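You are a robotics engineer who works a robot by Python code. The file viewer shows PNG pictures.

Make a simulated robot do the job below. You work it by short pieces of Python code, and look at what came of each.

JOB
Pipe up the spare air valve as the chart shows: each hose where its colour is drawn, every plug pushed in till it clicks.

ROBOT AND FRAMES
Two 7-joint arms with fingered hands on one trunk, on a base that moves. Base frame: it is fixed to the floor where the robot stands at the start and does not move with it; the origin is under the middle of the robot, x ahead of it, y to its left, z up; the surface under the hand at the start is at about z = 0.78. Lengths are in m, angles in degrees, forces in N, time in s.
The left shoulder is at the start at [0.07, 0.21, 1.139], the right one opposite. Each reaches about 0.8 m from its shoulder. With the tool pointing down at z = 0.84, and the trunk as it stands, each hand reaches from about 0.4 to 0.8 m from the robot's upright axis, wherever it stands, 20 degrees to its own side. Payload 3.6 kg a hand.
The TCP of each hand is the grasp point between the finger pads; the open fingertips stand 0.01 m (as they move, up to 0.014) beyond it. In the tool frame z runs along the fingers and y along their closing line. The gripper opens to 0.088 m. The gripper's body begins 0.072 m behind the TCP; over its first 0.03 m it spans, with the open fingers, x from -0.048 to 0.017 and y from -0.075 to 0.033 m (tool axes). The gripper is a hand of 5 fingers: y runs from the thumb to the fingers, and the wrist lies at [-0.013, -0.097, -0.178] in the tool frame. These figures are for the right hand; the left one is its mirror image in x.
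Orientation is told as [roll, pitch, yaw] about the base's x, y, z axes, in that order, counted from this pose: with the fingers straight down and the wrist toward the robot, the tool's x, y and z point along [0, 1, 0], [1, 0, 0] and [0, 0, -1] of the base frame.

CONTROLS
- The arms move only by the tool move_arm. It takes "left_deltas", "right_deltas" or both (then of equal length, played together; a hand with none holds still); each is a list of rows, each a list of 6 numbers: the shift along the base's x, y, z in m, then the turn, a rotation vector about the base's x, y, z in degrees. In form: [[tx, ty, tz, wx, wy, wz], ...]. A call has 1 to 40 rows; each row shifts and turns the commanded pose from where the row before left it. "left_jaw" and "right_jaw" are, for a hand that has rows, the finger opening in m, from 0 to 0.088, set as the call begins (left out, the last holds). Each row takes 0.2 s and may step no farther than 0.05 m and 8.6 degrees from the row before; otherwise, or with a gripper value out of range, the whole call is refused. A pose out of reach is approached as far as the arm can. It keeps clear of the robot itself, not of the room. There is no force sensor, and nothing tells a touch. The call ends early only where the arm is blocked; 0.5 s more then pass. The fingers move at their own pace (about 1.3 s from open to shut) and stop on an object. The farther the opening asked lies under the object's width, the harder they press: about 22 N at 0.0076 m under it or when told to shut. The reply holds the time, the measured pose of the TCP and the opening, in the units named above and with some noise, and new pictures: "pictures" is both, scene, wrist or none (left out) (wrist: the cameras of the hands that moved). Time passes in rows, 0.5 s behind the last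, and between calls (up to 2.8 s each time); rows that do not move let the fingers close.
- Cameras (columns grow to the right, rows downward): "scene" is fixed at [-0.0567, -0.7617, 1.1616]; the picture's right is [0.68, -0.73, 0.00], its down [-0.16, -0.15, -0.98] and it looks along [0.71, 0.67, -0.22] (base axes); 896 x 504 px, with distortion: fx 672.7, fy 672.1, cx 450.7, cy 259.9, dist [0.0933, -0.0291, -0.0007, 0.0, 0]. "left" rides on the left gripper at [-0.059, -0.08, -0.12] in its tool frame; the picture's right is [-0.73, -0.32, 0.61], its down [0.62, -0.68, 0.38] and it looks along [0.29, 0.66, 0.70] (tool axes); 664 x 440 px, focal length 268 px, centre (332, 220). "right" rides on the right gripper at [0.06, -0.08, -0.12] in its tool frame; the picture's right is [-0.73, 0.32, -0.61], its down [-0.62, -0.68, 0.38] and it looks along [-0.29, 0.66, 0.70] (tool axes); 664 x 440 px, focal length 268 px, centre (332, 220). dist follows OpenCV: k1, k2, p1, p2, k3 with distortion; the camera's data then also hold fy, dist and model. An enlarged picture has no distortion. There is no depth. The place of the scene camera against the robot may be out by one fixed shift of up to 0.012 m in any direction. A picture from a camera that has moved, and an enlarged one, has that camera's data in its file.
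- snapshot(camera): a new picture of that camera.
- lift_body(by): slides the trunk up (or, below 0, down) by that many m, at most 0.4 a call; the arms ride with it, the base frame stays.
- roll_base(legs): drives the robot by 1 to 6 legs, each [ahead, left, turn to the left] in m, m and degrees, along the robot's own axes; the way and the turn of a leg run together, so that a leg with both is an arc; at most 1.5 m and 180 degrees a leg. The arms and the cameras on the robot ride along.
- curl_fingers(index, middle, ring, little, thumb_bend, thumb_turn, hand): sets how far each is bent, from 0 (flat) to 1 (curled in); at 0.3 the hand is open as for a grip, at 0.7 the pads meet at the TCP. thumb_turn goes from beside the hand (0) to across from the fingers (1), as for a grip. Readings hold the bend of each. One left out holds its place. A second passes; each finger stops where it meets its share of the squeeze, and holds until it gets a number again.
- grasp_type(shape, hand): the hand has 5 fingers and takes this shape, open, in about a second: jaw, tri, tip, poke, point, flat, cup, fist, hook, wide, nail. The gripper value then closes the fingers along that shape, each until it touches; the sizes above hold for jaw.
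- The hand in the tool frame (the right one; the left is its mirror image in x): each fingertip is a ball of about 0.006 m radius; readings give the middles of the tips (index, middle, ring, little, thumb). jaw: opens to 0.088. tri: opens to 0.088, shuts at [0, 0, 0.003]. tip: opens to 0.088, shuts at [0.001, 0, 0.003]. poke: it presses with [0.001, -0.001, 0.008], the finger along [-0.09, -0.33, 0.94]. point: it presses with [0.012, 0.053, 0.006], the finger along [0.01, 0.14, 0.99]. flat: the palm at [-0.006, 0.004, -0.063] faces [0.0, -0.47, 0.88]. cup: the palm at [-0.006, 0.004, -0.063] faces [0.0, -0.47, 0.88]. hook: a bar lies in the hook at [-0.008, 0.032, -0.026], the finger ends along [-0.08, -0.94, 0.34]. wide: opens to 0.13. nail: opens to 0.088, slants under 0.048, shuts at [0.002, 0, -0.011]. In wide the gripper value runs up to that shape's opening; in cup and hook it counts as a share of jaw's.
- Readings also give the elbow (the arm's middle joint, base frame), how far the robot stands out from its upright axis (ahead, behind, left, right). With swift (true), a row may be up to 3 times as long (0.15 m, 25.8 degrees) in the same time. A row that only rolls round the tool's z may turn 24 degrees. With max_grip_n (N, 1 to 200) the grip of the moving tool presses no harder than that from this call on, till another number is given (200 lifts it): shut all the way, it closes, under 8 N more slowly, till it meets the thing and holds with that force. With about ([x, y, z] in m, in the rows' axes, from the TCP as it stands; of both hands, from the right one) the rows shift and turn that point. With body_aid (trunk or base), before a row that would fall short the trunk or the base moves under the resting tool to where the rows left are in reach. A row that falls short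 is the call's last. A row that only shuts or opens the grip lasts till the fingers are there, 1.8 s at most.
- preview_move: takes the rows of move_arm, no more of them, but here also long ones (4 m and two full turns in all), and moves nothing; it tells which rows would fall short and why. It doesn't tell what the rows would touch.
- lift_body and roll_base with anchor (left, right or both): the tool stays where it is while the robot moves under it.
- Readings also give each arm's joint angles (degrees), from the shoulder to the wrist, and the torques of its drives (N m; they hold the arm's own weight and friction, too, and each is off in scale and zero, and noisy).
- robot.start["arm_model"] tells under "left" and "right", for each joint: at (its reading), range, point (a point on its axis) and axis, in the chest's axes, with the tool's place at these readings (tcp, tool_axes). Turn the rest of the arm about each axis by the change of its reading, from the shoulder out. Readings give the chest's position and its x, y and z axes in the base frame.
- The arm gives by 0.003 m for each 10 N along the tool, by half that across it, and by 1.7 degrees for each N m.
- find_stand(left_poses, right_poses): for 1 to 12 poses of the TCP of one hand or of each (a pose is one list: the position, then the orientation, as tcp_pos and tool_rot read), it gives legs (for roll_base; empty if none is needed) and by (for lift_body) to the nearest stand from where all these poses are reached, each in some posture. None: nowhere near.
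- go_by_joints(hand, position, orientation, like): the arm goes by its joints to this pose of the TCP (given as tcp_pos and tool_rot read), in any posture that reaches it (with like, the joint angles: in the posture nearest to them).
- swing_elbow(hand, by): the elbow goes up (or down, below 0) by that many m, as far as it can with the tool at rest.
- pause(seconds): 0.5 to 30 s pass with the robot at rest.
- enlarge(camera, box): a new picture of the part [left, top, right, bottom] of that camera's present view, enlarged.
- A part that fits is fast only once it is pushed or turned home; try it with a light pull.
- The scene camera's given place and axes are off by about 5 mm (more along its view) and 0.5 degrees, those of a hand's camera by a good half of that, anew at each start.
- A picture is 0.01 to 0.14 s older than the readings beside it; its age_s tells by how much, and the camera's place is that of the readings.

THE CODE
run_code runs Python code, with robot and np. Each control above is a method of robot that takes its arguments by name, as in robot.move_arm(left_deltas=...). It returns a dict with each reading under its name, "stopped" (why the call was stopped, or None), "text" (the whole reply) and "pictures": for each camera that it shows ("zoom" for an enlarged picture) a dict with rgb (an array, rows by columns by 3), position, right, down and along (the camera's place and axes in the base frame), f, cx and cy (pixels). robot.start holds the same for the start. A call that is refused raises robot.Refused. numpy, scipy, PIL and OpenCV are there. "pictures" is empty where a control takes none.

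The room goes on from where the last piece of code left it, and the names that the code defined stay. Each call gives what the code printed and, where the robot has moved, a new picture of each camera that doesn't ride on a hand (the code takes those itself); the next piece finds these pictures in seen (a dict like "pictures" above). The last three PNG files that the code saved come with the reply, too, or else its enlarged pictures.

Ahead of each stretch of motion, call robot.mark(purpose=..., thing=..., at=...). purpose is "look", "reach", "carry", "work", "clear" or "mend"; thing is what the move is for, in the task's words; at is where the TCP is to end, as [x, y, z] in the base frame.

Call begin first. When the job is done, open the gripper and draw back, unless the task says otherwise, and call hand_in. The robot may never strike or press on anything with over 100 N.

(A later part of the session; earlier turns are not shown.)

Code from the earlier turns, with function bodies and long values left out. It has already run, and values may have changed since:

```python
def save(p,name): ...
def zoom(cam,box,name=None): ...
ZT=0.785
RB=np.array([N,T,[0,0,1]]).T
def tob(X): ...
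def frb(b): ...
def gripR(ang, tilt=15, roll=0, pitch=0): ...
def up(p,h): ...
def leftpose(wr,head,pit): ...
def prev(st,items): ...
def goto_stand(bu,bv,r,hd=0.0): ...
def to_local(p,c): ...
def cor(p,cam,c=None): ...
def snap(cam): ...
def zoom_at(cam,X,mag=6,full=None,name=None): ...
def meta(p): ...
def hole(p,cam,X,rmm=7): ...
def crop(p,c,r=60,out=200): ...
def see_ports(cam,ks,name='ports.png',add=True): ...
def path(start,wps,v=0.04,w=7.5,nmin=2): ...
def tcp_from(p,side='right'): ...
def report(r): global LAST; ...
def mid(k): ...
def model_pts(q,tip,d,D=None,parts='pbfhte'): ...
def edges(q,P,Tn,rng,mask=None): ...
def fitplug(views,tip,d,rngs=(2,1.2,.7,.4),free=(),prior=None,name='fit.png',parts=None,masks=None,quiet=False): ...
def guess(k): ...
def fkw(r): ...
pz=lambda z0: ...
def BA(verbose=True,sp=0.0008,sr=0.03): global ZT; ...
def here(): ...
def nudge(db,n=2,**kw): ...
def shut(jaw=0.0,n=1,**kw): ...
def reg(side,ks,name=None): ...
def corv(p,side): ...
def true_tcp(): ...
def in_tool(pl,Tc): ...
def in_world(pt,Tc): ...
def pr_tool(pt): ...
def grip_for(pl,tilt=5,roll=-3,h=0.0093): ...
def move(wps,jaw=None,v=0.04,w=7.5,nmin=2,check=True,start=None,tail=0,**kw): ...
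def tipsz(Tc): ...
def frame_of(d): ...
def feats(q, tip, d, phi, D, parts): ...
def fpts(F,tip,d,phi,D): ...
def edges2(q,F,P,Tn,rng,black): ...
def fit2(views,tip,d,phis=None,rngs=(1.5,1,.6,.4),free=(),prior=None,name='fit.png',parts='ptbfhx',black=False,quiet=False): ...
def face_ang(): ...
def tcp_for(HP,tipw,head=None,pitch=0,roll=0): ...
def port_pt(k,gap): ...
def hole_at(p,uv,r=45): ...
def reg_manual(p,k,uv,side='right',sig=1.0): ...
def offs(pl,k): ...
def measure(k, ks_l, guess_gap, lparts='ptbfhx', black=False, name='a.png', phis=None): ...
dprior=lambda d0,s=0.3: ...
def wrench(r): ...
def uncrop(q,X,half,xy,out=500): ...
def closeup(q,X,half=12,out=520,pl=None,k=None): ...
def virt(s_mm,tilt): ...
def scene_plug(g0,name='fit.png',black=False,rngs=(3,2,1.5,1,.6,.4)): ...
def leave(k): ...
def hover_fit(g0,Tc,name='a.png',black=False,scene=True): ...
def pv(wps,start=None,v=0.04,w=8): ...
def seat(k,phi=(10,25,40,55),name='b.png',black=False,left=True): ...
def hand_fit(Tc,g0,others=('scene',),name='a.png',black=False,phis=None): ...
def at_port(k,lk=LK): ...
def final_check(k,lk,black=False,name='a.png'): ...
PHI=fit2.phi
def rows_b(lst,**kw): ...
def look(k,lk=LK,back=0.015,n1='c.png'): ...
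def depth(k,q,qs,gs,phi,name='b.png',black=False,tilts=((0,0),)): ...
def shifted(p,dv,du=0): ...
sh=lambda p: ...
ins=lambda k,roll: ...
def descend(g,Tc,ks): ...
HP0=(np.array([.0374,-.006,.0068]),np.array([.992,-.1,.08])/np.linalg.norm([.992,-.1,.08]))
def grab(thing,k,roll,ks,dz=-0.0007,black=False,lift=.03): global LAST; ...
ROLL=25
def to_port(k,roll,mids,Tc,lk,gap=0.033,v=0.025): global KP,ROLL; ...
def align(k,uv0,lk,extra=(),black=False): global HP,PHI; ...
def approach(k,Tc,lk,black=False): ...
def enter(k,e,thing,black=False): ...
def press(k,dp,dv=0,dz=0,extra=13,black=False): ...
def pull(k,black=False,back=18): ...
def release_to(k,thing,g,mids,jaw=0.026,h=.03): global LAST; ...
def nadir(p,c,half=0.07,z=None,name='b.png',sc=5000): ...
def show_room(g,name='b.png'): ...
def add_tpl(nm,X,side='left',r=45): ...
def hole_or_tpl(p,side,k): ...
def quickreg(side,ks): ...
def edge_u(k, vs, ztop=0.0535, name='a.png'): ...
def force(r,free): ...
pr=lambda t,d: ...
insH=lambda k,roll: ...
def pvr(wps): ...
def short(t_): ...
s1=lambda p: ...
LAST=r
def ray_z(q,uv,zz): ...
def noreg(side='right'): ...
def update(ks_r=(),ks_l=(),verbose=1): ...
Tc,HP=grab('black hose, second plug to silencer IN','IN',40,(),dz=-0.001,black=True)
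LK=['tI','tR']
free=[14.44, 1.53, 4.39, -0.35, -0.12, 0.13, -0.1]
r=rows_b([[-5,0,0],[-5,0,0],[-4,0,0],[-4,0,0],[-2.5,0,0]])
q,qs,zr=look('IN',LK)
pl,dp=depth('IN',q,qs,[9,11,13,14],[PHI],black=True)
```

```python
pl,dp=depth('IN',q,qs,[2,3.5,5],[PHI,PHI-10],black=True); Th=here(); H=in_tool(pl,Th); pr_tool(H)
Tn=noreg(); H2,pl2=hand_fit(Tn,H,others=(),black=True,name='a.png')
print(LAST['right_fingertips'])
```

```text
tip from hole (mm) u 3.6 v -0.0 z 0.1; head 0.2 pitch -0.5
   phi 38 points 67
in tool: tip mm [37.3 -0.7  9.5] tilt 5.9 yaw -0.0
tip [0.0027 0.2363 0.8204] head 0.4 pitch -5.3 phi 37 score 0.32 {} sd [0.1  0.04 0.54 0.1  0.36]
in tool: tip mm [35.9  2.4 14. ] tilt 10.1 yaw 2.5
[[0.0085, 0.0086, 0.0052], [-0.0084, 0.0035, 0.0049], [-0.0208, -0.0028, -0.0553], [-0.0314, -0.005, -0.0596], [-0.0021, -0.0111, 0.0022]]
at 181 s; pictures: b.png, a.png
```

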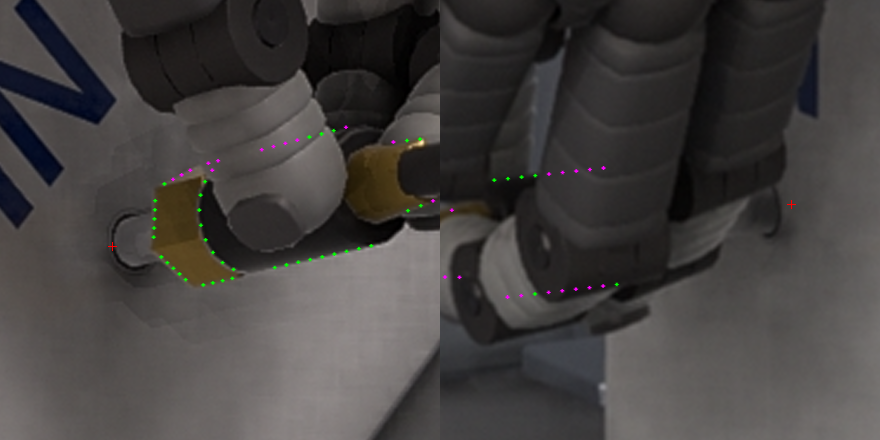

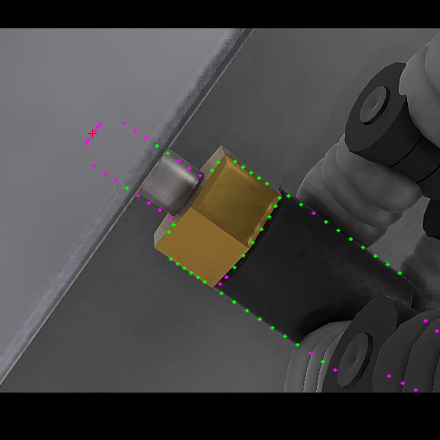

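```python
robot.mark(purpose='mend',thing='black hose plug into silencer IN',at=tcp_for(HP,port_pt('IN',-0.014),pitch=.5,roll=ROLL)[0].tolist())
r=rows_b([[2,0,0]]+[[3,0,0]]*6+[[1.5,0,0],[0,0,0]]); force(r,free)
q,qs,zr=look('IN',LK); pl,dp=depth('IN',q,qs,[8,10,12,14],[PHI,PHI-8],black=True); pr_tool(in_tool(pl,here()))
```

```text
t 182.8 stopped None gap 0.0 q [66.2, 24.5, -95.7, 44.3, 79.3, -64.4, 135.9] chest z 1.2787
  tcp bench [-0.0232  0.2324  0.8288] minus cmd (bench mm) [-10.4  -1.3  -0.7] deg [-0.36  0.87  0.15] read-cam [-0.1  1.  -0.2]
  read moved [11.   0.9 -1.7] asked [21.5  0.   0. ] torques [31.53, 4.2, 8.55, -4.91, -3.02, 5.33, 0.75] tips [[0.0089, 0.0097, 0.0042], [-0.0073, 0.004, 0.0039]] [-0.0017, -0.0101, 0.0037]
force only [30.6  4.6  4.1] res [ 1.14 -0.28 -1.14  0.47 -0.06  0.03  0.02]
with moment [29.05  4.93  4.89 -0.25 -0.38 -0.04]
left reg mm [-0.6  0.2  0.4] max res px 0.2
tip from hole (mm) u 14.1 v 0.2 z 0.4; head 1.0 pitch 1.9
   phi 39 points 63
in tool: tip mm [37.2 -1.9  7. ] tilt 3.6 yaw -2.4
at 183 s; pictures: scene, c.png, b.png
```

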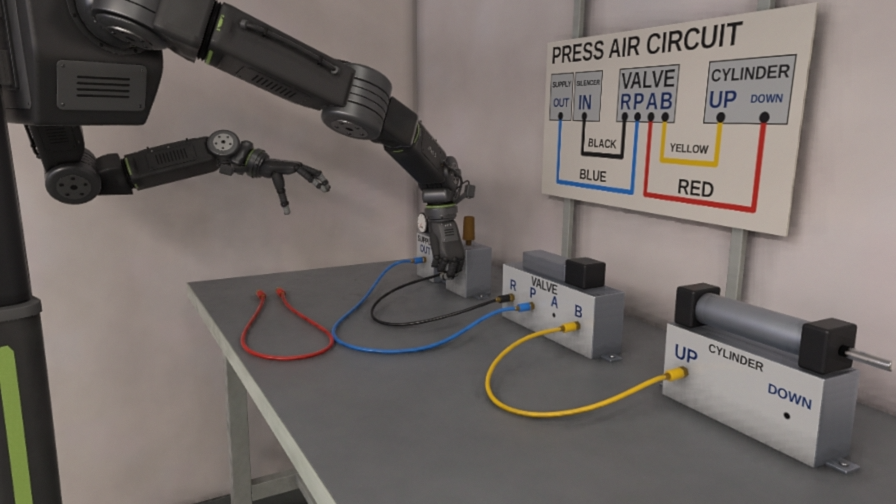

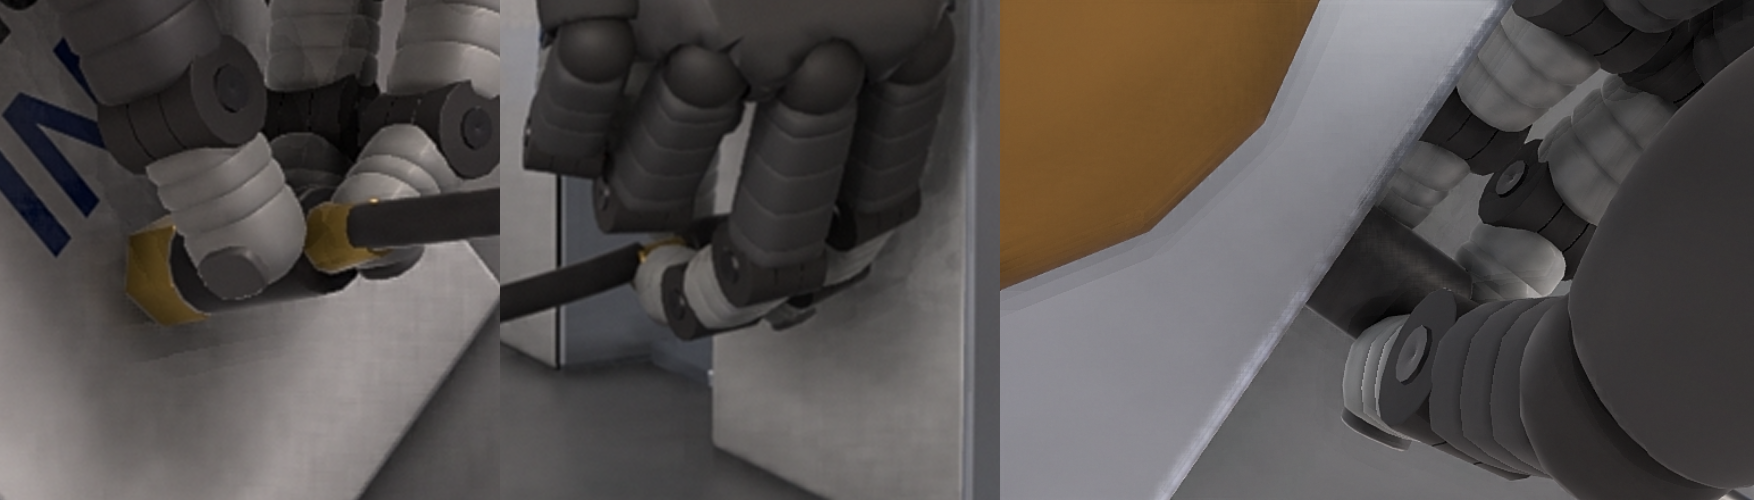

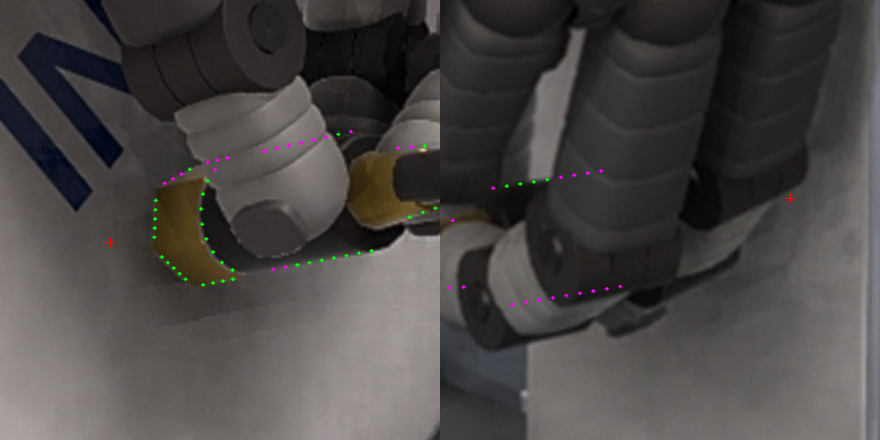

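```python
robot.mark(purpose='work',thing='black hose plug in silencer IN',at=tcp_for(HP,port_pt('IN',-0.014),pitch=.5,roll=ROLL)[0].tolist())
dp=pull('IN',black=True,back=15); force(LAST,free)
```

```text
t 183.9 stopped None gap 0.0 q [66.7, 27.7, -96.2, 51.1, 77.0, -64.0, 140.8] chest z 1.2785
  tcp bench [-0.0245  0.2326  0.8297] minus cmd (bench mm) [ 3.3 -1.1  0.2] deg [-0.14  0.15 -0.13] read-cam [-0.3 -1.2 -0.1]
  read moved [-0.8 -2.   1. ] asked [-15.   0.   0.] torques [15.96, 0.19, 4.88, 0.82, 0.3, 0.18, -0.22] tips [[0.0092, 0.0088, 0.0038], [-0.0069, 0.0044, 0.0054]] [-0.0012, -0.0113, 0.0028]
left reg mm [-0.2  1.1  0.8] max res px 0.3
tip from hole (mm) u 14.4 v -0.0 z 0.2; head 1.0 pitch 0.2
   phi 39 points 64
in tool: tip mm [38.1 -2.1  9.3] tilt 5.7 yaw -1.3
force only [-2.4  1.5  3.6] res [ 0.4   0.04 -0.35  0.07 -0.    0.04 -0.04]
with moment [-2.57  1.33  3.69  0.02 -0.06  0.05]
at 184 s; pictures: scene, c.png, b.png
```

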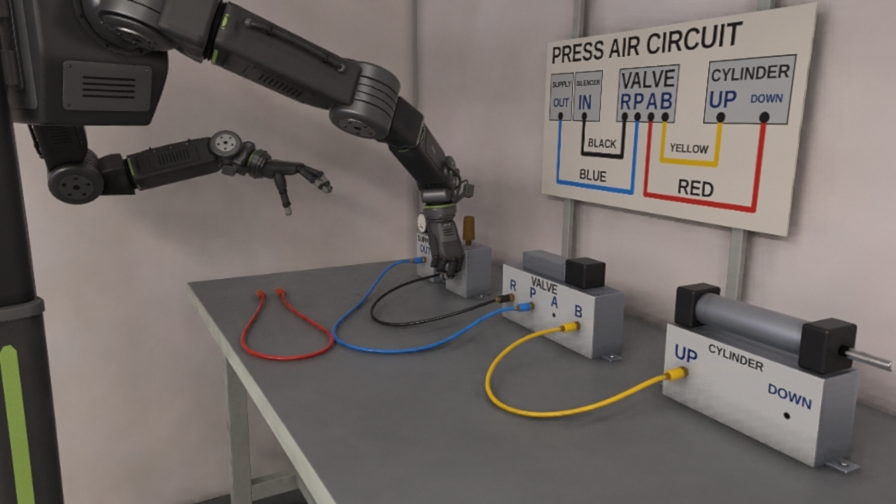

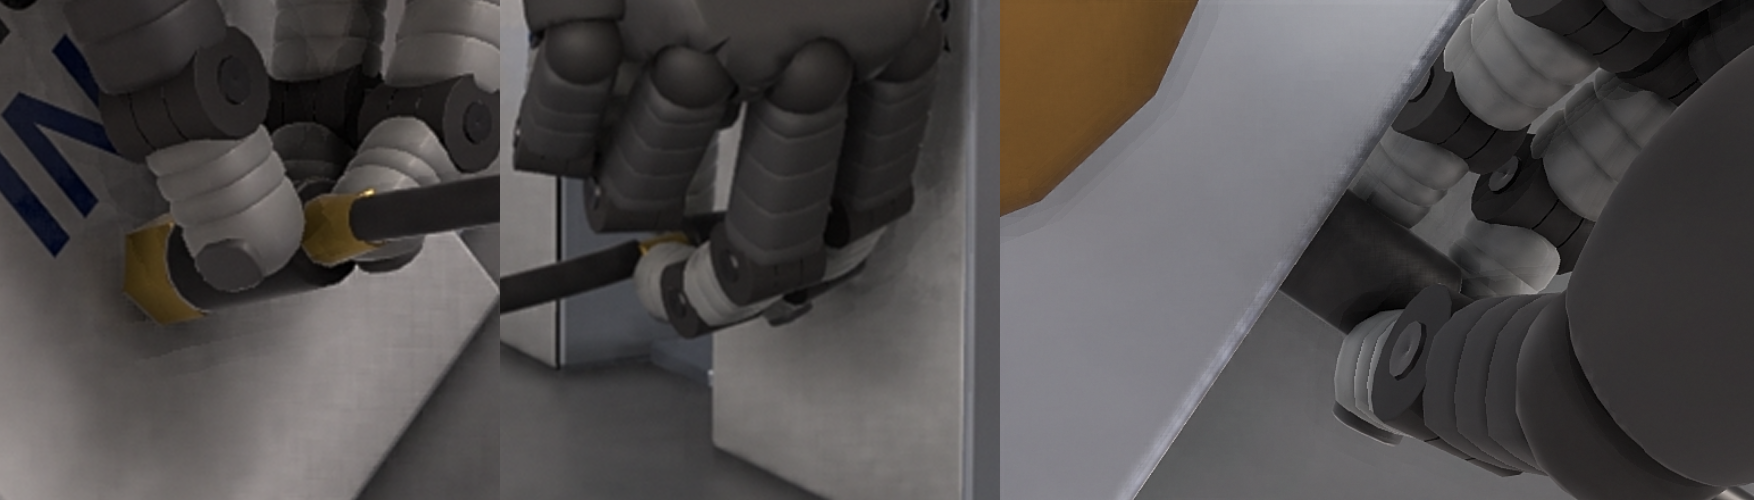

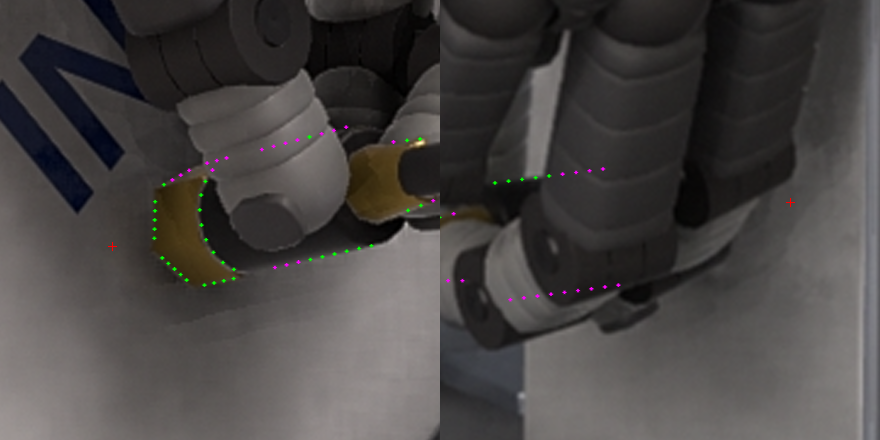

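```python
r=rows_b([[-1.8,0,0]]); force(r,free)
q,qs,zr=look('IN',LK); pl,dp=depth('IN',q,qs,[10,12,14],[PHI,PHI-8],black=True)
seat('R',black=True,name='a.png')
```

```text
t 184.5 stopped None gap 0.0 q [66.7, 28.1, -96.2, 52.1, 76.7, -63.9, 141.4] chest z 1.2785
  tcp bench [-0.0258  0.2316  0.8307] minus cmd (bench mm) [ 3.9 -2.   1.1] deg [-0.14 -0.13 -0.14] read-cam [ 0.8 -0.7 -0.7]
  read moved [-0.4 -0.1  0.4] asked [-1.8  0.   0. ] torques [13.06, -0.24, 3.67, 1.98, 0.92, -0.77, -0.38] tips [[0.0092, 0.0088, 0.0038], [-0.0069, 0.0044, 0.0054]] [0.0004, -0.0109, 0.0036]
force only [-8.5  0.5  3.2] res [ 0.45  0.12 -0.4   0.14 -0.01  0.05 -0.04]
with moment [-9.02  0.16  3.46  0.04 -0.13  0.05]
left reg mm [-0.2  1.   0.8] max res px 0.1
tip from hole (mm) u 14.4 v -0.1 z 0.0; head 0.9 pitch -0.4
   phi 39 points 62
R tip from hole (mm) u 13.6 v 0.1 z 0.0; head -0.7 pitch 0.8
at 184 s; pictures: scene, c.png, b.png, a.png
```

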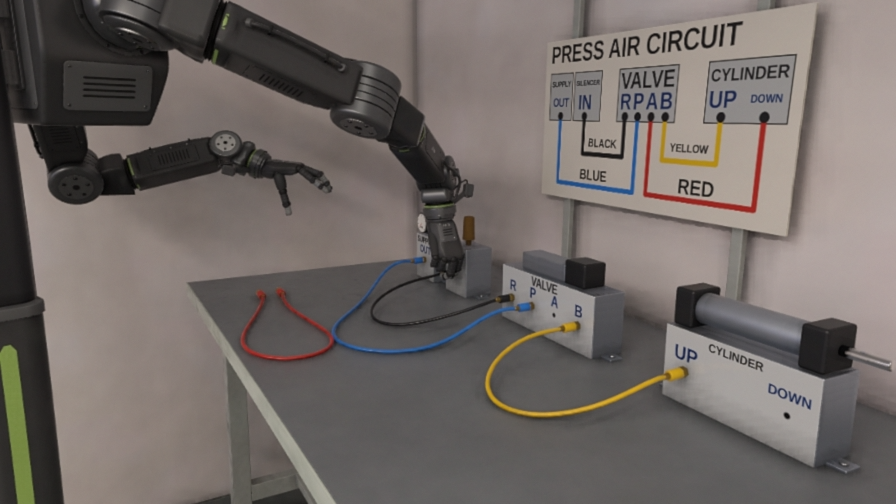

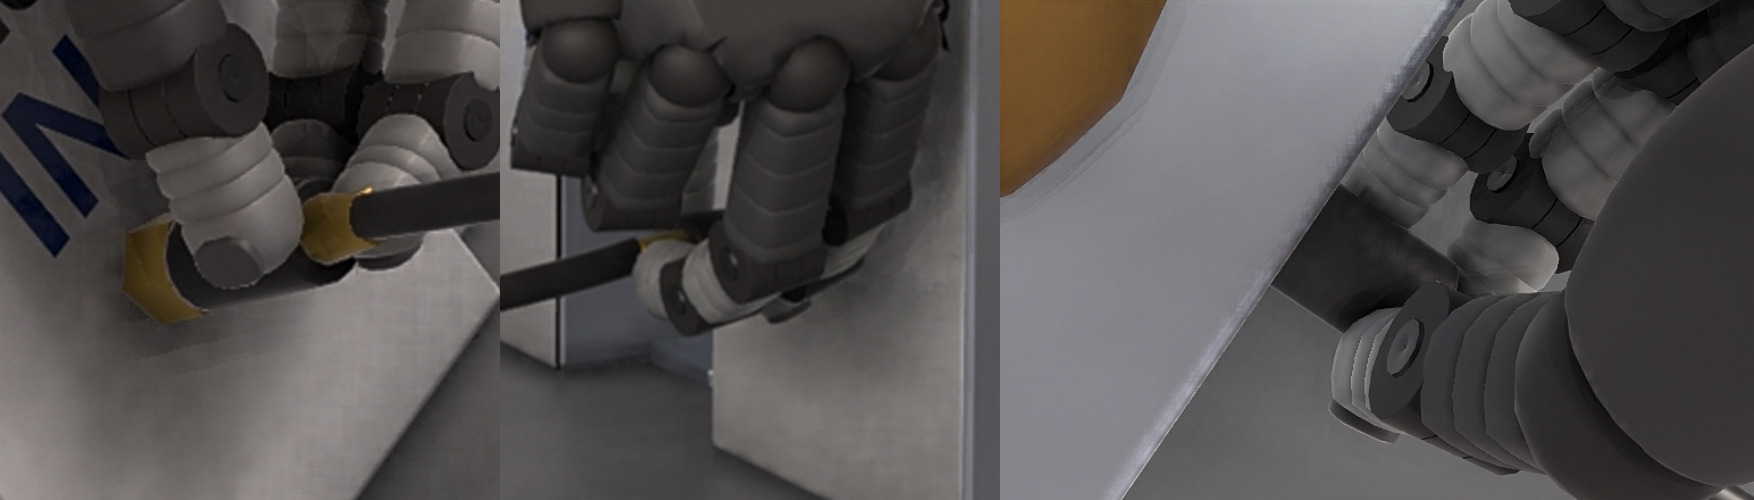

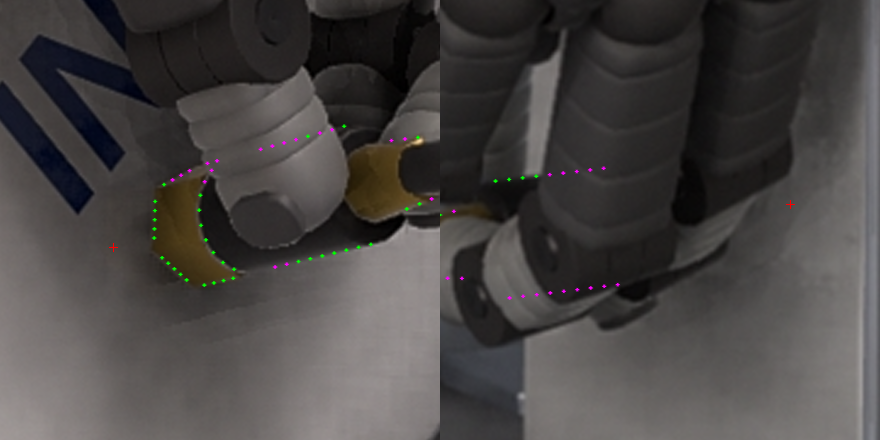

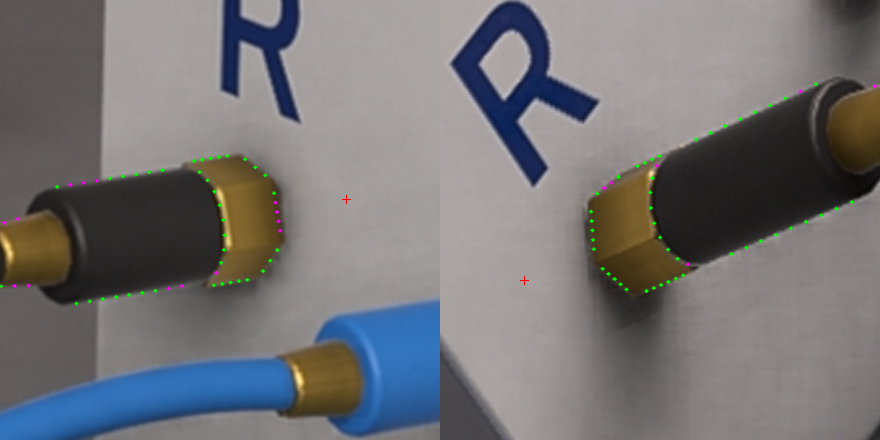

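```python
print({k:v for k,v in LAST.items() if k not in('text','pictures') and ('base' in k or 'chest' in k or 'left' in k or 'stand' in k)})
print('left tcp',tob(np.array(LAST['left_tcp_pos'])),'left cam',tob(np.array(snap('left')['position'])),'scene',tob(np.array(seen['scene']['position'])))
plr1=scene_plug(guess('r1'),'a.png'); plr2=scene_plug(guess('r2'),'b.png')
```

```text
{'left_tcp_pos': [0.8144, 0.4595, 0.9543], 'left_tool_rot': [-0.1, -30.9, -52.1], 'left_finger_gap': 0.0878, 'left_shape': 'jaw', 'left_bend': [0.3, 0.3, 0.3, 0.3, 0.3, 0.97], 'left_fingertips': [[-0.0049, 0.048, 0.0023], [0.0091, 0.0497, 0.0031], [0.0229, 0.0496, -0.0005], [0.036, 0.049, -0.0158], [0.0002, -0.0498, 0.0005]], 'left_joint angles': [10.0, 28.3, -21.2, 106.6, 65.4, -43.4, -36.4], 'left_joint torques': [7.91, 3.31, 2.68, 6.63, 0.09, 0.44, 0.07], 'left_elbow': [0.4472, 0.7242, 1.0128], 'trunk travel left (down, up)': [-0.814, 0.126], 'stands out': [0.678, 0.267, 0.419, 0.396], 'chest position': [0.3082, 0.3765, 1.2785], 'chest axes': [[1.0, -0.0027, -0.0046], [0.0027, 1.0, 0.0009], [0.0046, -0.0009, 1.0]]}
left tcp [-0.2215  0.5028  0.9543] left cam [-0.3643  0.5246  1.0172] scene [-0.6588 -0.932   1.1616]
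tip [-0.3212  0.4097  0.7898] head 89.5 pitch 2.1 phi 8 score 0.36 {} sd [0.25 0.38 0.12 0.22 0.27]
tip [-0.3593  0.411   0.7899] head 89.2 pitch 2.4 phi 59 score 0.29 {} sd [0.25 0.4  0.12 0.23 0.28]
at 184 s; pictures: a.png, b.png
```

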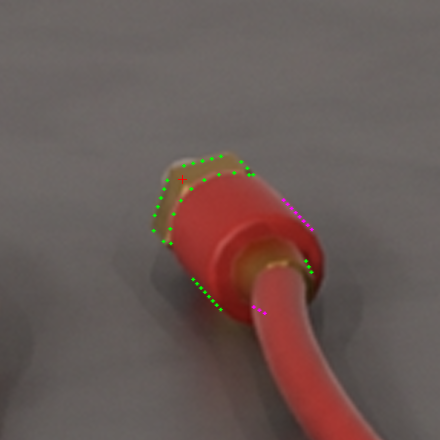

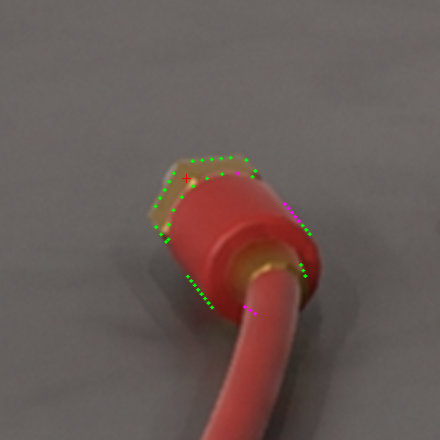

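```python
g=grip_for(plr1,h=.009); print(tob(g[0]))
mids=[(frb([-0.17,0.27,.90]),gripR(40,5,15))]
pre=[leave('IN')]+mids+[up(g,.03),g,up(g,.03)]
print(pv(pre)[:300])
x,y,h=LAST['robot x, y, heading']; b0=tob(np.array([x,y,0])); print('base',b0,h)
for bv in (0.06,0.0,-0.06,-0.12):
    dv=bv-b0[1]
    c1=(frb([-0.30,0.10,.87]),gripR(70,5,3))
    for k,rolls in (('DOWN',(15,22,30)),('A',(14,20))):
        for roll in rolls:
            ws=[shifted(tcp_for(HP0,port_pt(k,.033),pitch=.5,roll=roll),dv),shifted(tcp_for(HP0,port_pt(k,-.03),pitch=.5,roll=roll),dv)]
            print(bv,k,roll,pv(pre+[c1]+ws)[:160].replace('\n',' '))
```

```text
[-0.3215  0.3717  0.7907]
every row is in reach
base [-0.6826  0.2621  0.    ] -0.2
0.06 DOWN 15 right hand would fall short: row 6, 7, 8 (row 6: joint 3, 6 at its end (1 is at the shoulder); short by 0.21 m and 16.0 degrees; no clear posture reaches the la
0.06 DOWN 22 right hand would fall short: row 6, 7, 8 (row 6: joint 3, 6 at its end (1 is at the shoulder); short by 0.21 m and 16.0 degrees; no clear posture reaches the la
0.06 DOWN 30 right hand would fall short: row 6, 7, 8 (row 6: joint 3, 6 at its end (1 is at the shoulder); short by 0.21 m and 16.0 degrees; no clear posture reaches the la
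0.06 A 14 right hand would fall short: row 6, 7 (row 6: joint 3, 6 at its end (1 is at the shoulder); short by 0.21 m and 16.0 degrees; another posture of the arm reaches
0.06 A 20 right hand would fall short: row 6 (row 6: joint 3, 6 at its end (1 is at the shoulder); short by 0.21 m and 16.0 degrees; another posture of the arm reaches th
0.0 DOWN 15 right hand would fall short: row 6, 7, 8 (row 6: joint 3, 6 at its end (1 is at the shoulder); short by 0.21 m and 16.0 degrees; the last pose is in reach with 
0.0 DOWN 22 right hand would fall short: row 6, 7, 8 (row 6: joint 3, 6 at its end (1 is at the shoulder); short by 0.21 m and 16.0 degrees; the last pose is in reach with 
0.0 DOWN 30 right hand would fall short: row 6, 7, 8 (row 6: joint 3, 6 at its end (1 is at the shoulder); short by 0.21 m and 16.0 degrees; no clear posture reaches the la
0.0 A 14 right hand would fall short: row 6 (row 6: joint 3, 6 at its end (1 is at the shoulder); short by 0.21 m and 16.0 degrees; another posture of the arm reaches th
0.0 A 20 right hand would fall short: row 6 (row 6: joint 3, 6 at its end (1 is at the shoulder); short by 0.21 m and 16.0 degrees; another posture of the arm reaches th
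-0.06 DOWN 15 right hand would fall short: row 6, 7, 8 (row 6: joint 3, 6 at its end (1 is at the shoulder); short by 0.21 m and 16.0 degrees; the last pose is in reach with 
-0.06 DOWN 22 right hand would fall short: row 6, 7, 8 (row 6: joint 3, 6 at its end (1 is at the shoulder); short by 0.21 m and 16.0 degrees; the last pose is in reach with 
-0.06 DOWN 30 right hand would fall short: row 6, 8 (row 6: joint 3, 6 at its end (1 is at the shoulder); short by 0.21 m and 16.0 degrees; the last pose is in reach with the
-0.06 A 14 right hand would fall short: row 6, 8 (row 6: joint 3, 6 at its end (1 is at the shoulder); short by 0.21 m and 16.0 degrees; the last pose is in reach with the
-0.06 A 20 right hand would fall short: row 6 (row 6: joint 3, 6 at its end (1 is at the shoulder); short by 0.21 m and 16.0 degrees; another posture of the arm reaches th
-0.12 DOWN 15 right hand would fall short: row 6, 7 (row 6: joint 3, 6 at its end (1 is at the shoulder); short by 0.21 m and 16.0 degrees; another posture of the arm reaches
-0.12 DOWN 22 right hand would fall short: row 6 (row 6: joint 3, 6 at its end (1 is at the shoulder); short by 0.21 m and 16.0 degrees; the last pose is in reach with the tr
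-0.12 DOWN 30 right hand would fall short: row 6, 8 (row 6: joint 3, 6 at its end (1 is at the shoulder); short by 0.21 m and 16.0 degrees; the last pose is in reach with the
-0.12 A 14 right hand would fall short: row 6, 8 (row 6: joint 3, 6 at its end (1 is at the shoulder); short by 0.21 m and 16.0 degrees; the last pose is in reach with the
-0.12 A 20 right hand would fall short: row 6, 8 (row 6: joint 3, 6 at its end (1 is at the shoulder); short by 0.21 m and 16.0 degrees; the last pose is in reach with the
at 184 s; pictures: scene
```

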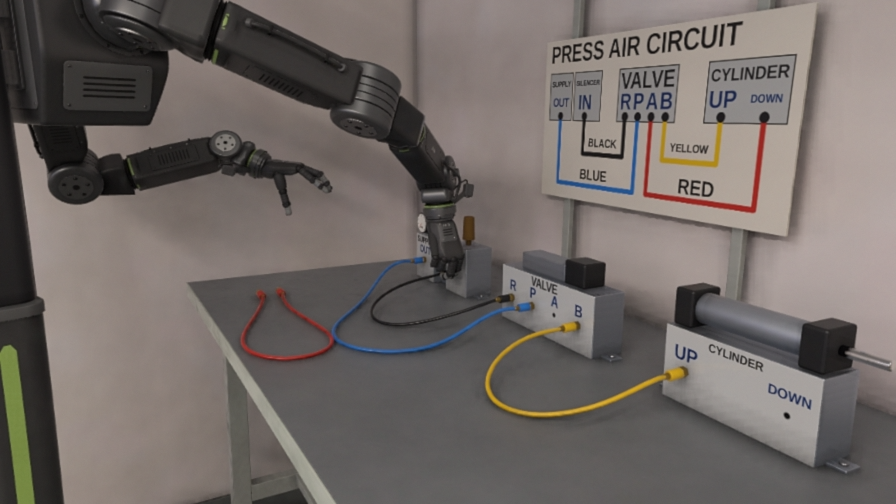

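```python
am=robot.start['arm_model']['right']; print([ (j['range']) for j in am['joints']] if 'joints' in am else am)
print(pv(pre+[c1]))
for nm,cs in {'a':[(frb([-0.28,0.25,.87]),gripR(70,5,3))],'b':[(frb([-0.25,0.2,.87]),gripR(50,5,10))],'c':[(frb([-0.3,0.3,.85]),gripR(80,5,3))],'d':[(frb([-0.3,0.25,.85]),gripR(90,5,-3))],'e':[(frb([-0.3,0.1,.85]),gripR(90,5,-3))]}.items():
    print(nm,pv(pre+cs)[:200])
```

```text
{'at': [-8.64, 124.18, 29.14, 106.95, 107.87, -63.68, 34.12], 'range': [[-66.0, 170.0], [-23.0, 147.0], [-147.0, 147.0], [2.0, 144.0], [-164.0, 164.0], [-81.0, 81.0], [-172.0, 172.0]], 'point': [[0.0673, -0.1419, 0.0004], [0.0673, -0.2099, 0.0004], [0.075, -0.286, 0.0515], [0.1197, -0.4556, 0.1788], [0.2099, -0.4295, 0.2054], [0.38, -0.3299, 0.2243], [0.4133, -0.3299, 0.1805]], 'axis': [[0.0, -1.0, 0.0004], [-0.989, 0.0001, 0.1479], [0.0831, -0.8271, 0.5559], [-0.3747, 0.491, 0.7865], [0.8591, 0.5029, 0.0954], [0.4468, -0.8277, 0.3395], [0.6047, -0.0003, -0.7964]], 'slides': [False, False, False, False, False, False, False], 'tcp': [0.4776, -0.3174, 0.0468], 'tool_axes': [[0.0, 1.0, -0.0004], [1.0, 0.0, 0.0036], [0.0036, -0.0004, -1.0]]}
right hand would fall short: row 6 (row 6: joint 3, 6 at its end (1 is at the shoulder); short by 0.21 m and 16.0 degrees; another posture of the arm reaches the last pose; with body_aid the robot looks for a place from which the rows are in reach)
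a every row is in reach
b every row is in reach
c every row is in reach
d right hand would fall short: row 6 (row 6: joint 3, 6 at its end (1 is at the shoulder); short by 0.066 m and 1.0 degrees; another posture of the arm reaches the last pose; with body_aid the robot loo
e right hand would fall short: row 6 (row 6: joint 3, 6 at its end (1 is at the shoulder); short by 0.229 m and 0.0 degrees; another posture of the arm reaches the last pose; with body_aid the robot loo
at 184 s; pictures: scene
```

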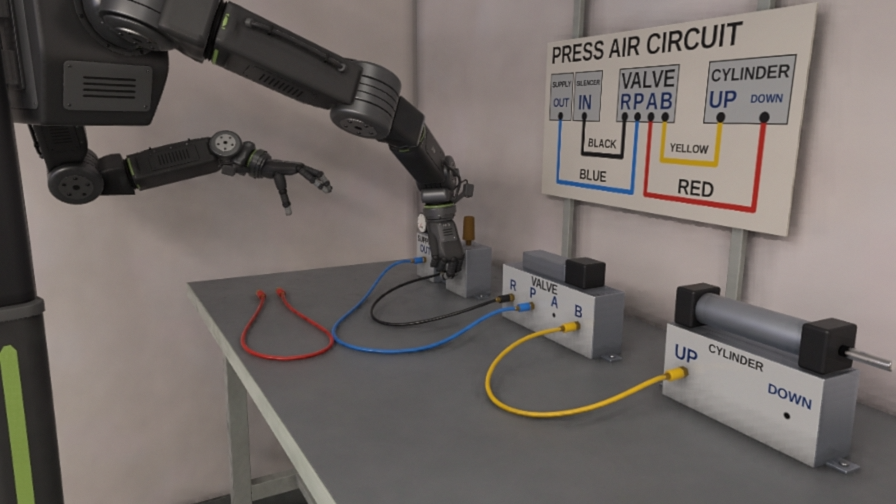

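```python
for bv in (0.04,0.0,-0.05,-0.1,-0.15,-0.2):
    dv=bv-b0[1]
    for roll in (15,22,30):
        hv=shifted(tcp_for(HP0,port_pt('DOWN',.033),pitch=.5,roll=roll),dv); vv=tob(hv[0])[1]
        cs=[(frb([-0.28,0.25,.87]),gripR(68,5,4)),(frb([-0.26,0.6*vv+0.4*0.25,.88]),gripR(40,5,10)),(frb([-0.18,vv+.02,.87]),gripR(12,5,roll))]
        ws=[hv,shifted(tcp_for(HP0,port_pt('DOWN',-.03),pitch=.5,roll=roll),dv)]
        print(bv,roll,pv(pre+cs+ws)[:200].replace('\n',' '))
```

```text
0.04 15 right hand would fall short: row 9, 10 (row 9: the arm is stretched; short by 0.01 m and 1.0 degrees; no clear posture reaches the last pose from here; it does with the base 0.1 m ahead and 0.0 to the
0.04 22 right hand would fall short: row 9, 10 (row 9: the arm is stretched; short by 0.021 m and 3.0 degrees; no clear posture reaches the last pose from here; it does with the base 0.0 m ahead and -0.1 to t
0.04 30 right hand would fall short: row 9, 10 (row 9: the arm is stretched; short by 0.041 m and 6.0 degrees; no clear posture reaches the last pose from here; it does with the base 0.071 m ahead and -0.071 
0.0 15 right hand would fall short: row 10 (row 10: the arm is stretched; short by 0.049 m and 0.0 degrees; the last pose is in reach with the trunk moved by -0.15 m; with body_aid the robot looks for a plac
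0.0 22 right hand would fall short: row 10 (row 10: the arm is stretched; short by 0.062 m and 0.0 degrees; the last pose is in reach with the trunk moved by -0.2 m; with body_aid the robot looks for a place
0.0 30 right hand would fall short: row 9, 10 (row 9: the arm is stretched; short by 0.014 m and 2.0 degrees; no clear posture reaches the last pose from here; it does with the base 0.0 m ahead and -0.1 to t
-0.05 15 right hand would fall short: row 10 (row 10: the arm is stretched; short by 0.023 m and 0.0 degrees; the last pose is in reach with the trunk moved by -0.05 m; with body_aid the robot looks for a plac
-0.05 22 right hand would fall short: row 10 (row 10: the arm is stretched; short by 0.033 m and 0.0 degrees; the last pose is in reach with the trunk moved by -0.1 m; with body_aid the robot looks for a place
-0.05 30 right hand would fall short: row 10 (row 10: the arm is stretched; short by 0.048 m and 0.0 degrees; the last pose is in reach with the trunk moved by -0.15 m; with body_aid the robot looks for a plac
-0.1 15 every row is in reach
-0.1 22 right hand would fall short: row 10 (row 10: the arm is stretched; short by 0.01 m and 0.0 degrees; the last pose is in reach with the trunk moved by -0.05 m; with body_aid the robot looks for a place
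-0.1 30 right hand would fall short: row 10 (row 10: the arm is stretched; short by 0.022 m and 0.0 degrees; the last pose is in reach with the trunk moved by -0.05 m; with body_aid the robot looks for a plac
-0.15 15 every row is in reach
-0.15 22 every row is in reach
-0.15 30 every row is in reach
-0.2 15 every row is in reach
-0.2 22 every row is in reach
-0.2 30 every row is in reach
at 184 s; pictures: scene
```

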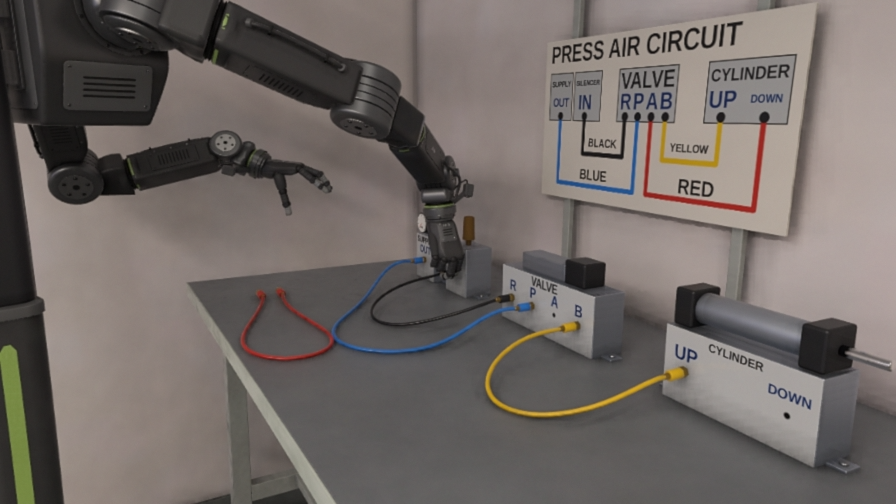

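```python
r=release_to('IN','red hose, first plug',g,mids,jaw=0.022)
p=snap('right'); save(p,'c.png')
quickreg('left',['tI','tR']); seat('IN',black=True)
```

```text
every row is in reach
t 190.2 stopped None gap 0.0228 q [80.4, -2.2, -141.6, 107.7, 32.7, -80.9, 159.7] chest z 1.2745
  tcp bench [-0.3197  0.3684  0.8211] minus cmd (bench mm) [ 1.8 -3.3  0.4] deg [-0.08  0.26  0.13] read-cam [-0.5  2.6 -1.1]
left reg mm [-1.   1.5 -0.2] max res px 0.2
IN tip from hole (mm) u 13.8 v 0.2 z 0.1; head 1.8 pitch -0.6
at 190 s; pictures: scene, c.png, b.png
```

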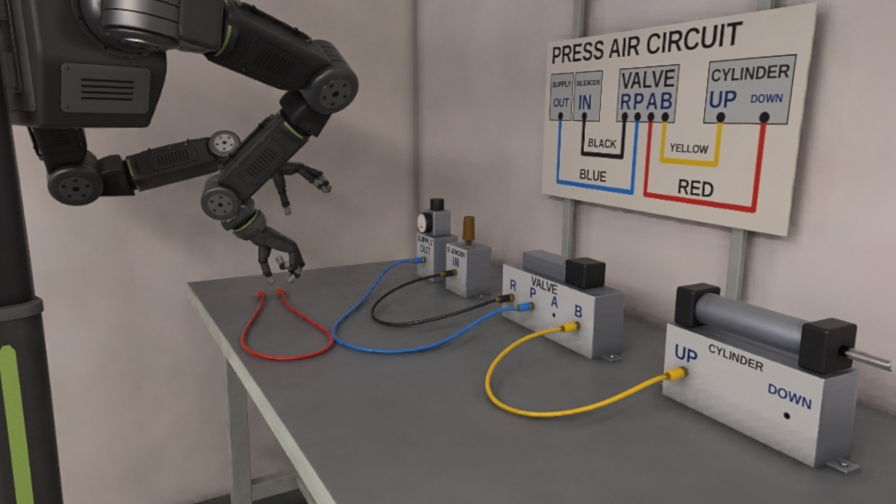

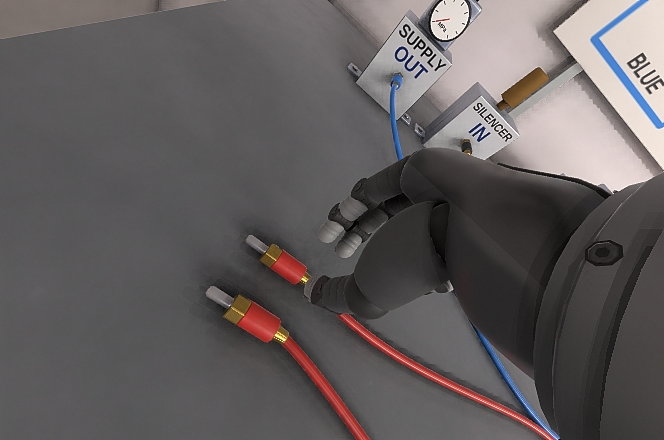

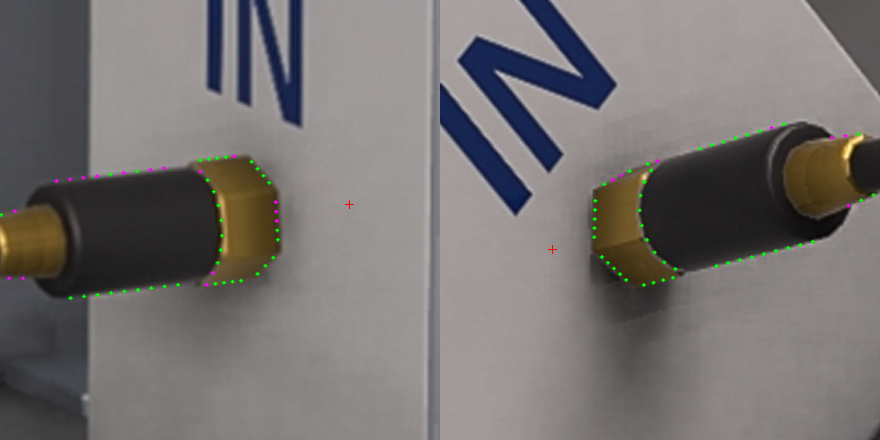

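```python
Tc=noreg(); print(tob(Tc[0]))
pl=hover_fit(plr1,Tc,'a.png',scene=False)
pl2=hover_fit(plr2,Tc,'c.png',scene=False)
g=grip_for(pl,h=(pl[0]-pl[1]*.032)[2]-ZT+.0021); print(tob(g[0]))
show_room(g,'b.png')
print(pv([up(g,.022),up(g,.005),g,up(g,.03)],Tc))
```

```text
[-0.3204  0.3696  0.8205]
tip [-0.3185  0.4139  0.7896] head 88.6 pitch 1.2 phi 10 score 0.63 {} sd [0.15 0.08 0.26 0.23 0.36]
tip [-0.3571  0.4146  0.7896] head 88.9 pitch 1.2 phi 59 score 0.71 {} sd [0.08 0.06 0.25 0.14 0.35]
[-0.3195  0.376   0.791 ]
every row is in reach
at 190 s; pictures: scene, a.png, c.png, b.png
```

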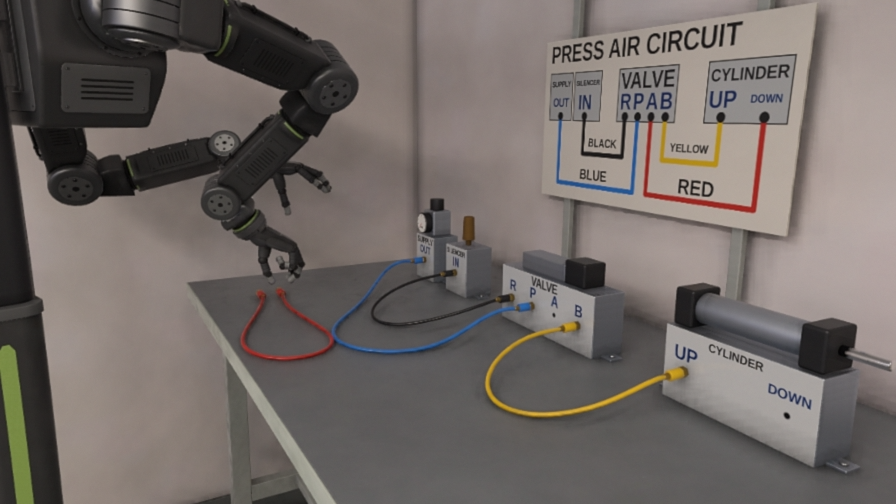

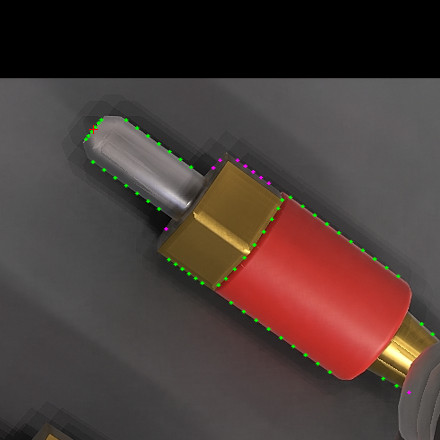

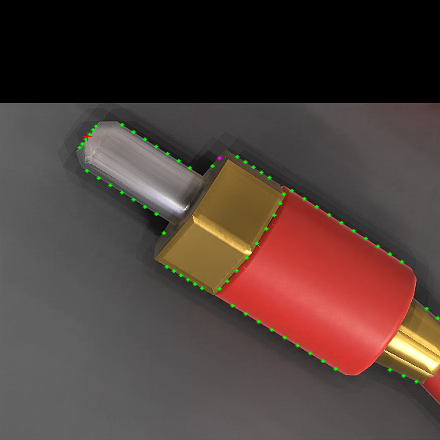

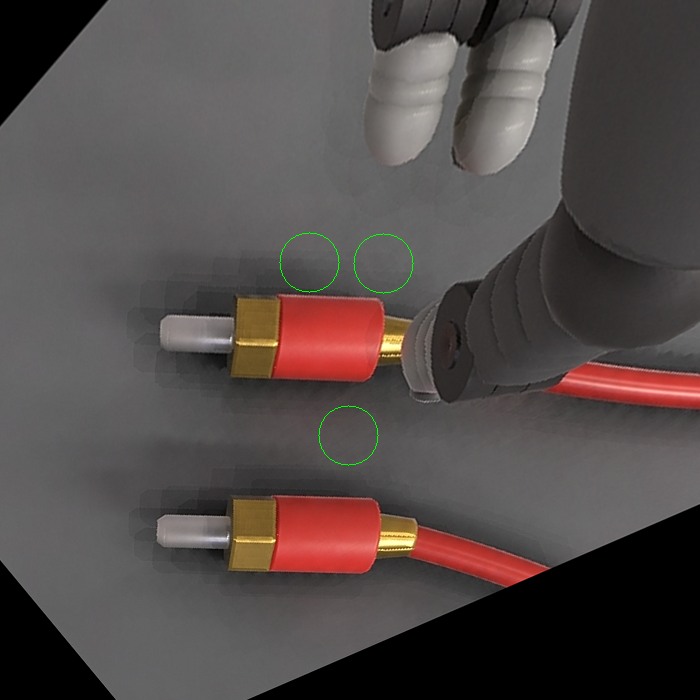

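```python
r=move([up(g,.02),up(g,.005),g],v=0.012,start=Tc,tail=0)
Tc=noreg(); e=Tc[0]-g[0]; print('true-goal bench',np.round(e@RB*1000,1),'tool',np.round(Tc[1].T@e*1000,1),r['right_fingertips']); tipsz(Tc)
H_,pl_=hand_fit(Tc,in_tool(pl,Tc),others=(),name='c.png')
print('wanted',in_tool(pl,g))
zoom('right',[235,205,381,324],'a.png')
```

```text
t 191.5 stopped None gap 0.0227 q [73.9, -2.5, -140.6, 100.3, 30.2, -81.0, 157.3] chest z 1.2759
  tcp bench [-0.321   0.3776  0.7907] minus cmd (bench mm) [-1.6  1.6 -0.4] deg [-0.05 -0.15 -0.05] read-cam [-1.3  0.6  0.2]
true-goal bench [-2.3  1.7 -0.3] tool [ 1.7 -2.3  0.3] [[0.0082, 0.0171, 0.0035], [-0.0065, 0.0172, 0.0033], [-0.0207, -0.0065, -0.0458], [-0.03, -0.0075, -0.052], [-0.0002, -0.0172, 0.0016]]
tip centres over table mm [7.2 6.2 6.5]
tip [-0.3186  0.4133  0.7877] head 87.5 pitch 0.4 phi 13 score 0.61 {} sd [0.18 0.11 0.26 0.36 0.45]
in tool: tip mm [35.3  2.   6.2] tilt 4.6 yaw 1.0
wanted (array([ 0.0377, -0.0001,  0.0047]), array([0.9978, 0.0011, 0.0661]))
at 192 s; pictures: scene, c.png, a.png
```

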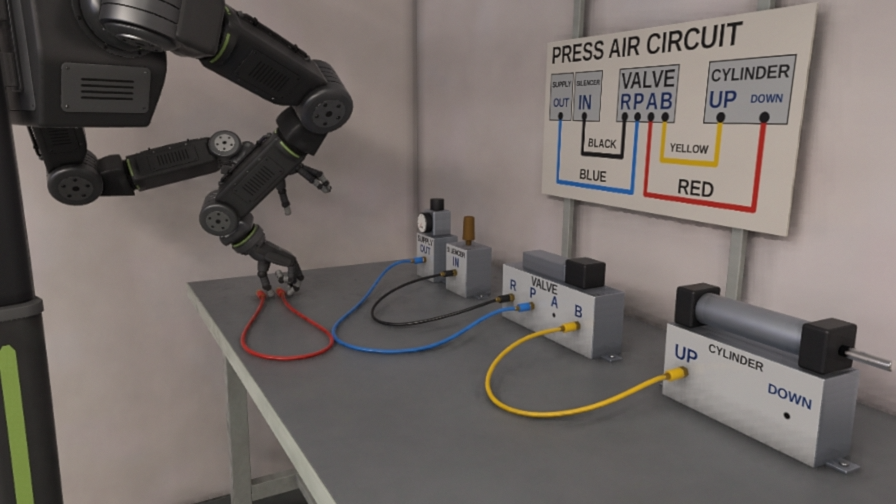

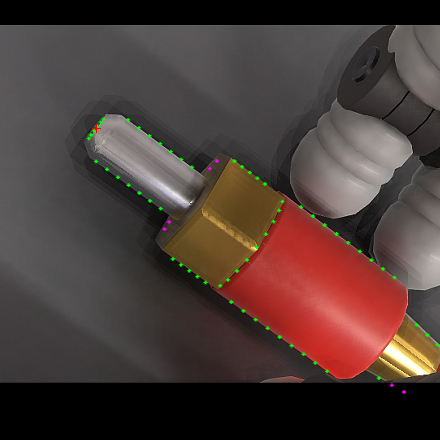

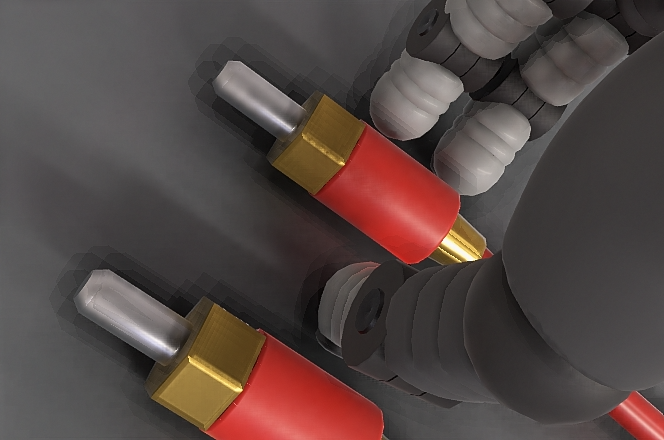

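```python
def grab2(thing,k,roll,dtool,black=False,lift=.03):
    global LAST
    d=here()[1]@np.array(dtool)/1000
    r=robot.move_arm(right_deltas=[[*map(float,d),0,0,0],[0.]*6,[0.]*6],right_jaw=0.0,max_grip_n=9); report(r); ft=r['right_fingertips']; print(ft[0],ft[1],ft[4])
    zoom('right',[255,205,381,304],'b.png')
    assert ft[0][1]-ft[4][1]>0.0185,'grip too narrow'
    robot.mark(purpose='carry',thing=thing,at=tcp_for(HP0,port_pt(k,.003),roll=roll)[0].tolist())
    h=here(); r=move([up(h,lift)],v=0.01,start=h); ft=r['right_fingertips']; print(ft[0],ft[1],ft[4])
    T2=noreg(); H,pl=hand_fit(T2,HP0,black=black); return T2,H
Tc,HP=grab2('red hose, first plug to cylinder DOWN','DOWN',22,[-1.8,1.0,0.6])
```

```text
t 192.7 stopped None gap 0.0093 q [73.9, -2.2, -140.8, 100.5, 29.9, -80.9, 157.4] chest z 1.2758
  tcp bench [-0.3225  0.3747  0.7909] minus cmd (bench mm) [-3.1 -1.3 -0.2] deg [ 0.01 -0.13 -0.14] read-cam [ 1.5  0.7 -0.9]
[0.0077, 0.0087, 0.0022] [-0.0063, 0.0076, 0.0015] [-0.0004, -0.0126, 0.0024]
t 194.5 stopped None gap 0.0067 q [80.0, -3.5, -141.1, 106.1, 34.2, -81.4, 159.9] chest z 1.2756
  tcp bench [-0.3202  0.377   0.8197] minus cmd (bench mm) [ 1.5  1.4 -0.5] deg [-0.11 -0.18  0.06] read-cam [-1.  -0.   0.5]
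[0.008, 0.0093, 0.0039] [-0.0063, 0.0076, 0.0015] [0.0, -0.0129, 0.0039]
tip [-0.324   0.4139  0.8162] head 94.8 pitch 2.1 phi 27 score 0.41 {} sd [0.04 0.04 0.05 0.32 0.4 ]
in tool: tip mm [36.5 -4.5  6.7] tilt 2.5 yaw -6.2
at 195 s; pictures: scene, b.png, a.png
```

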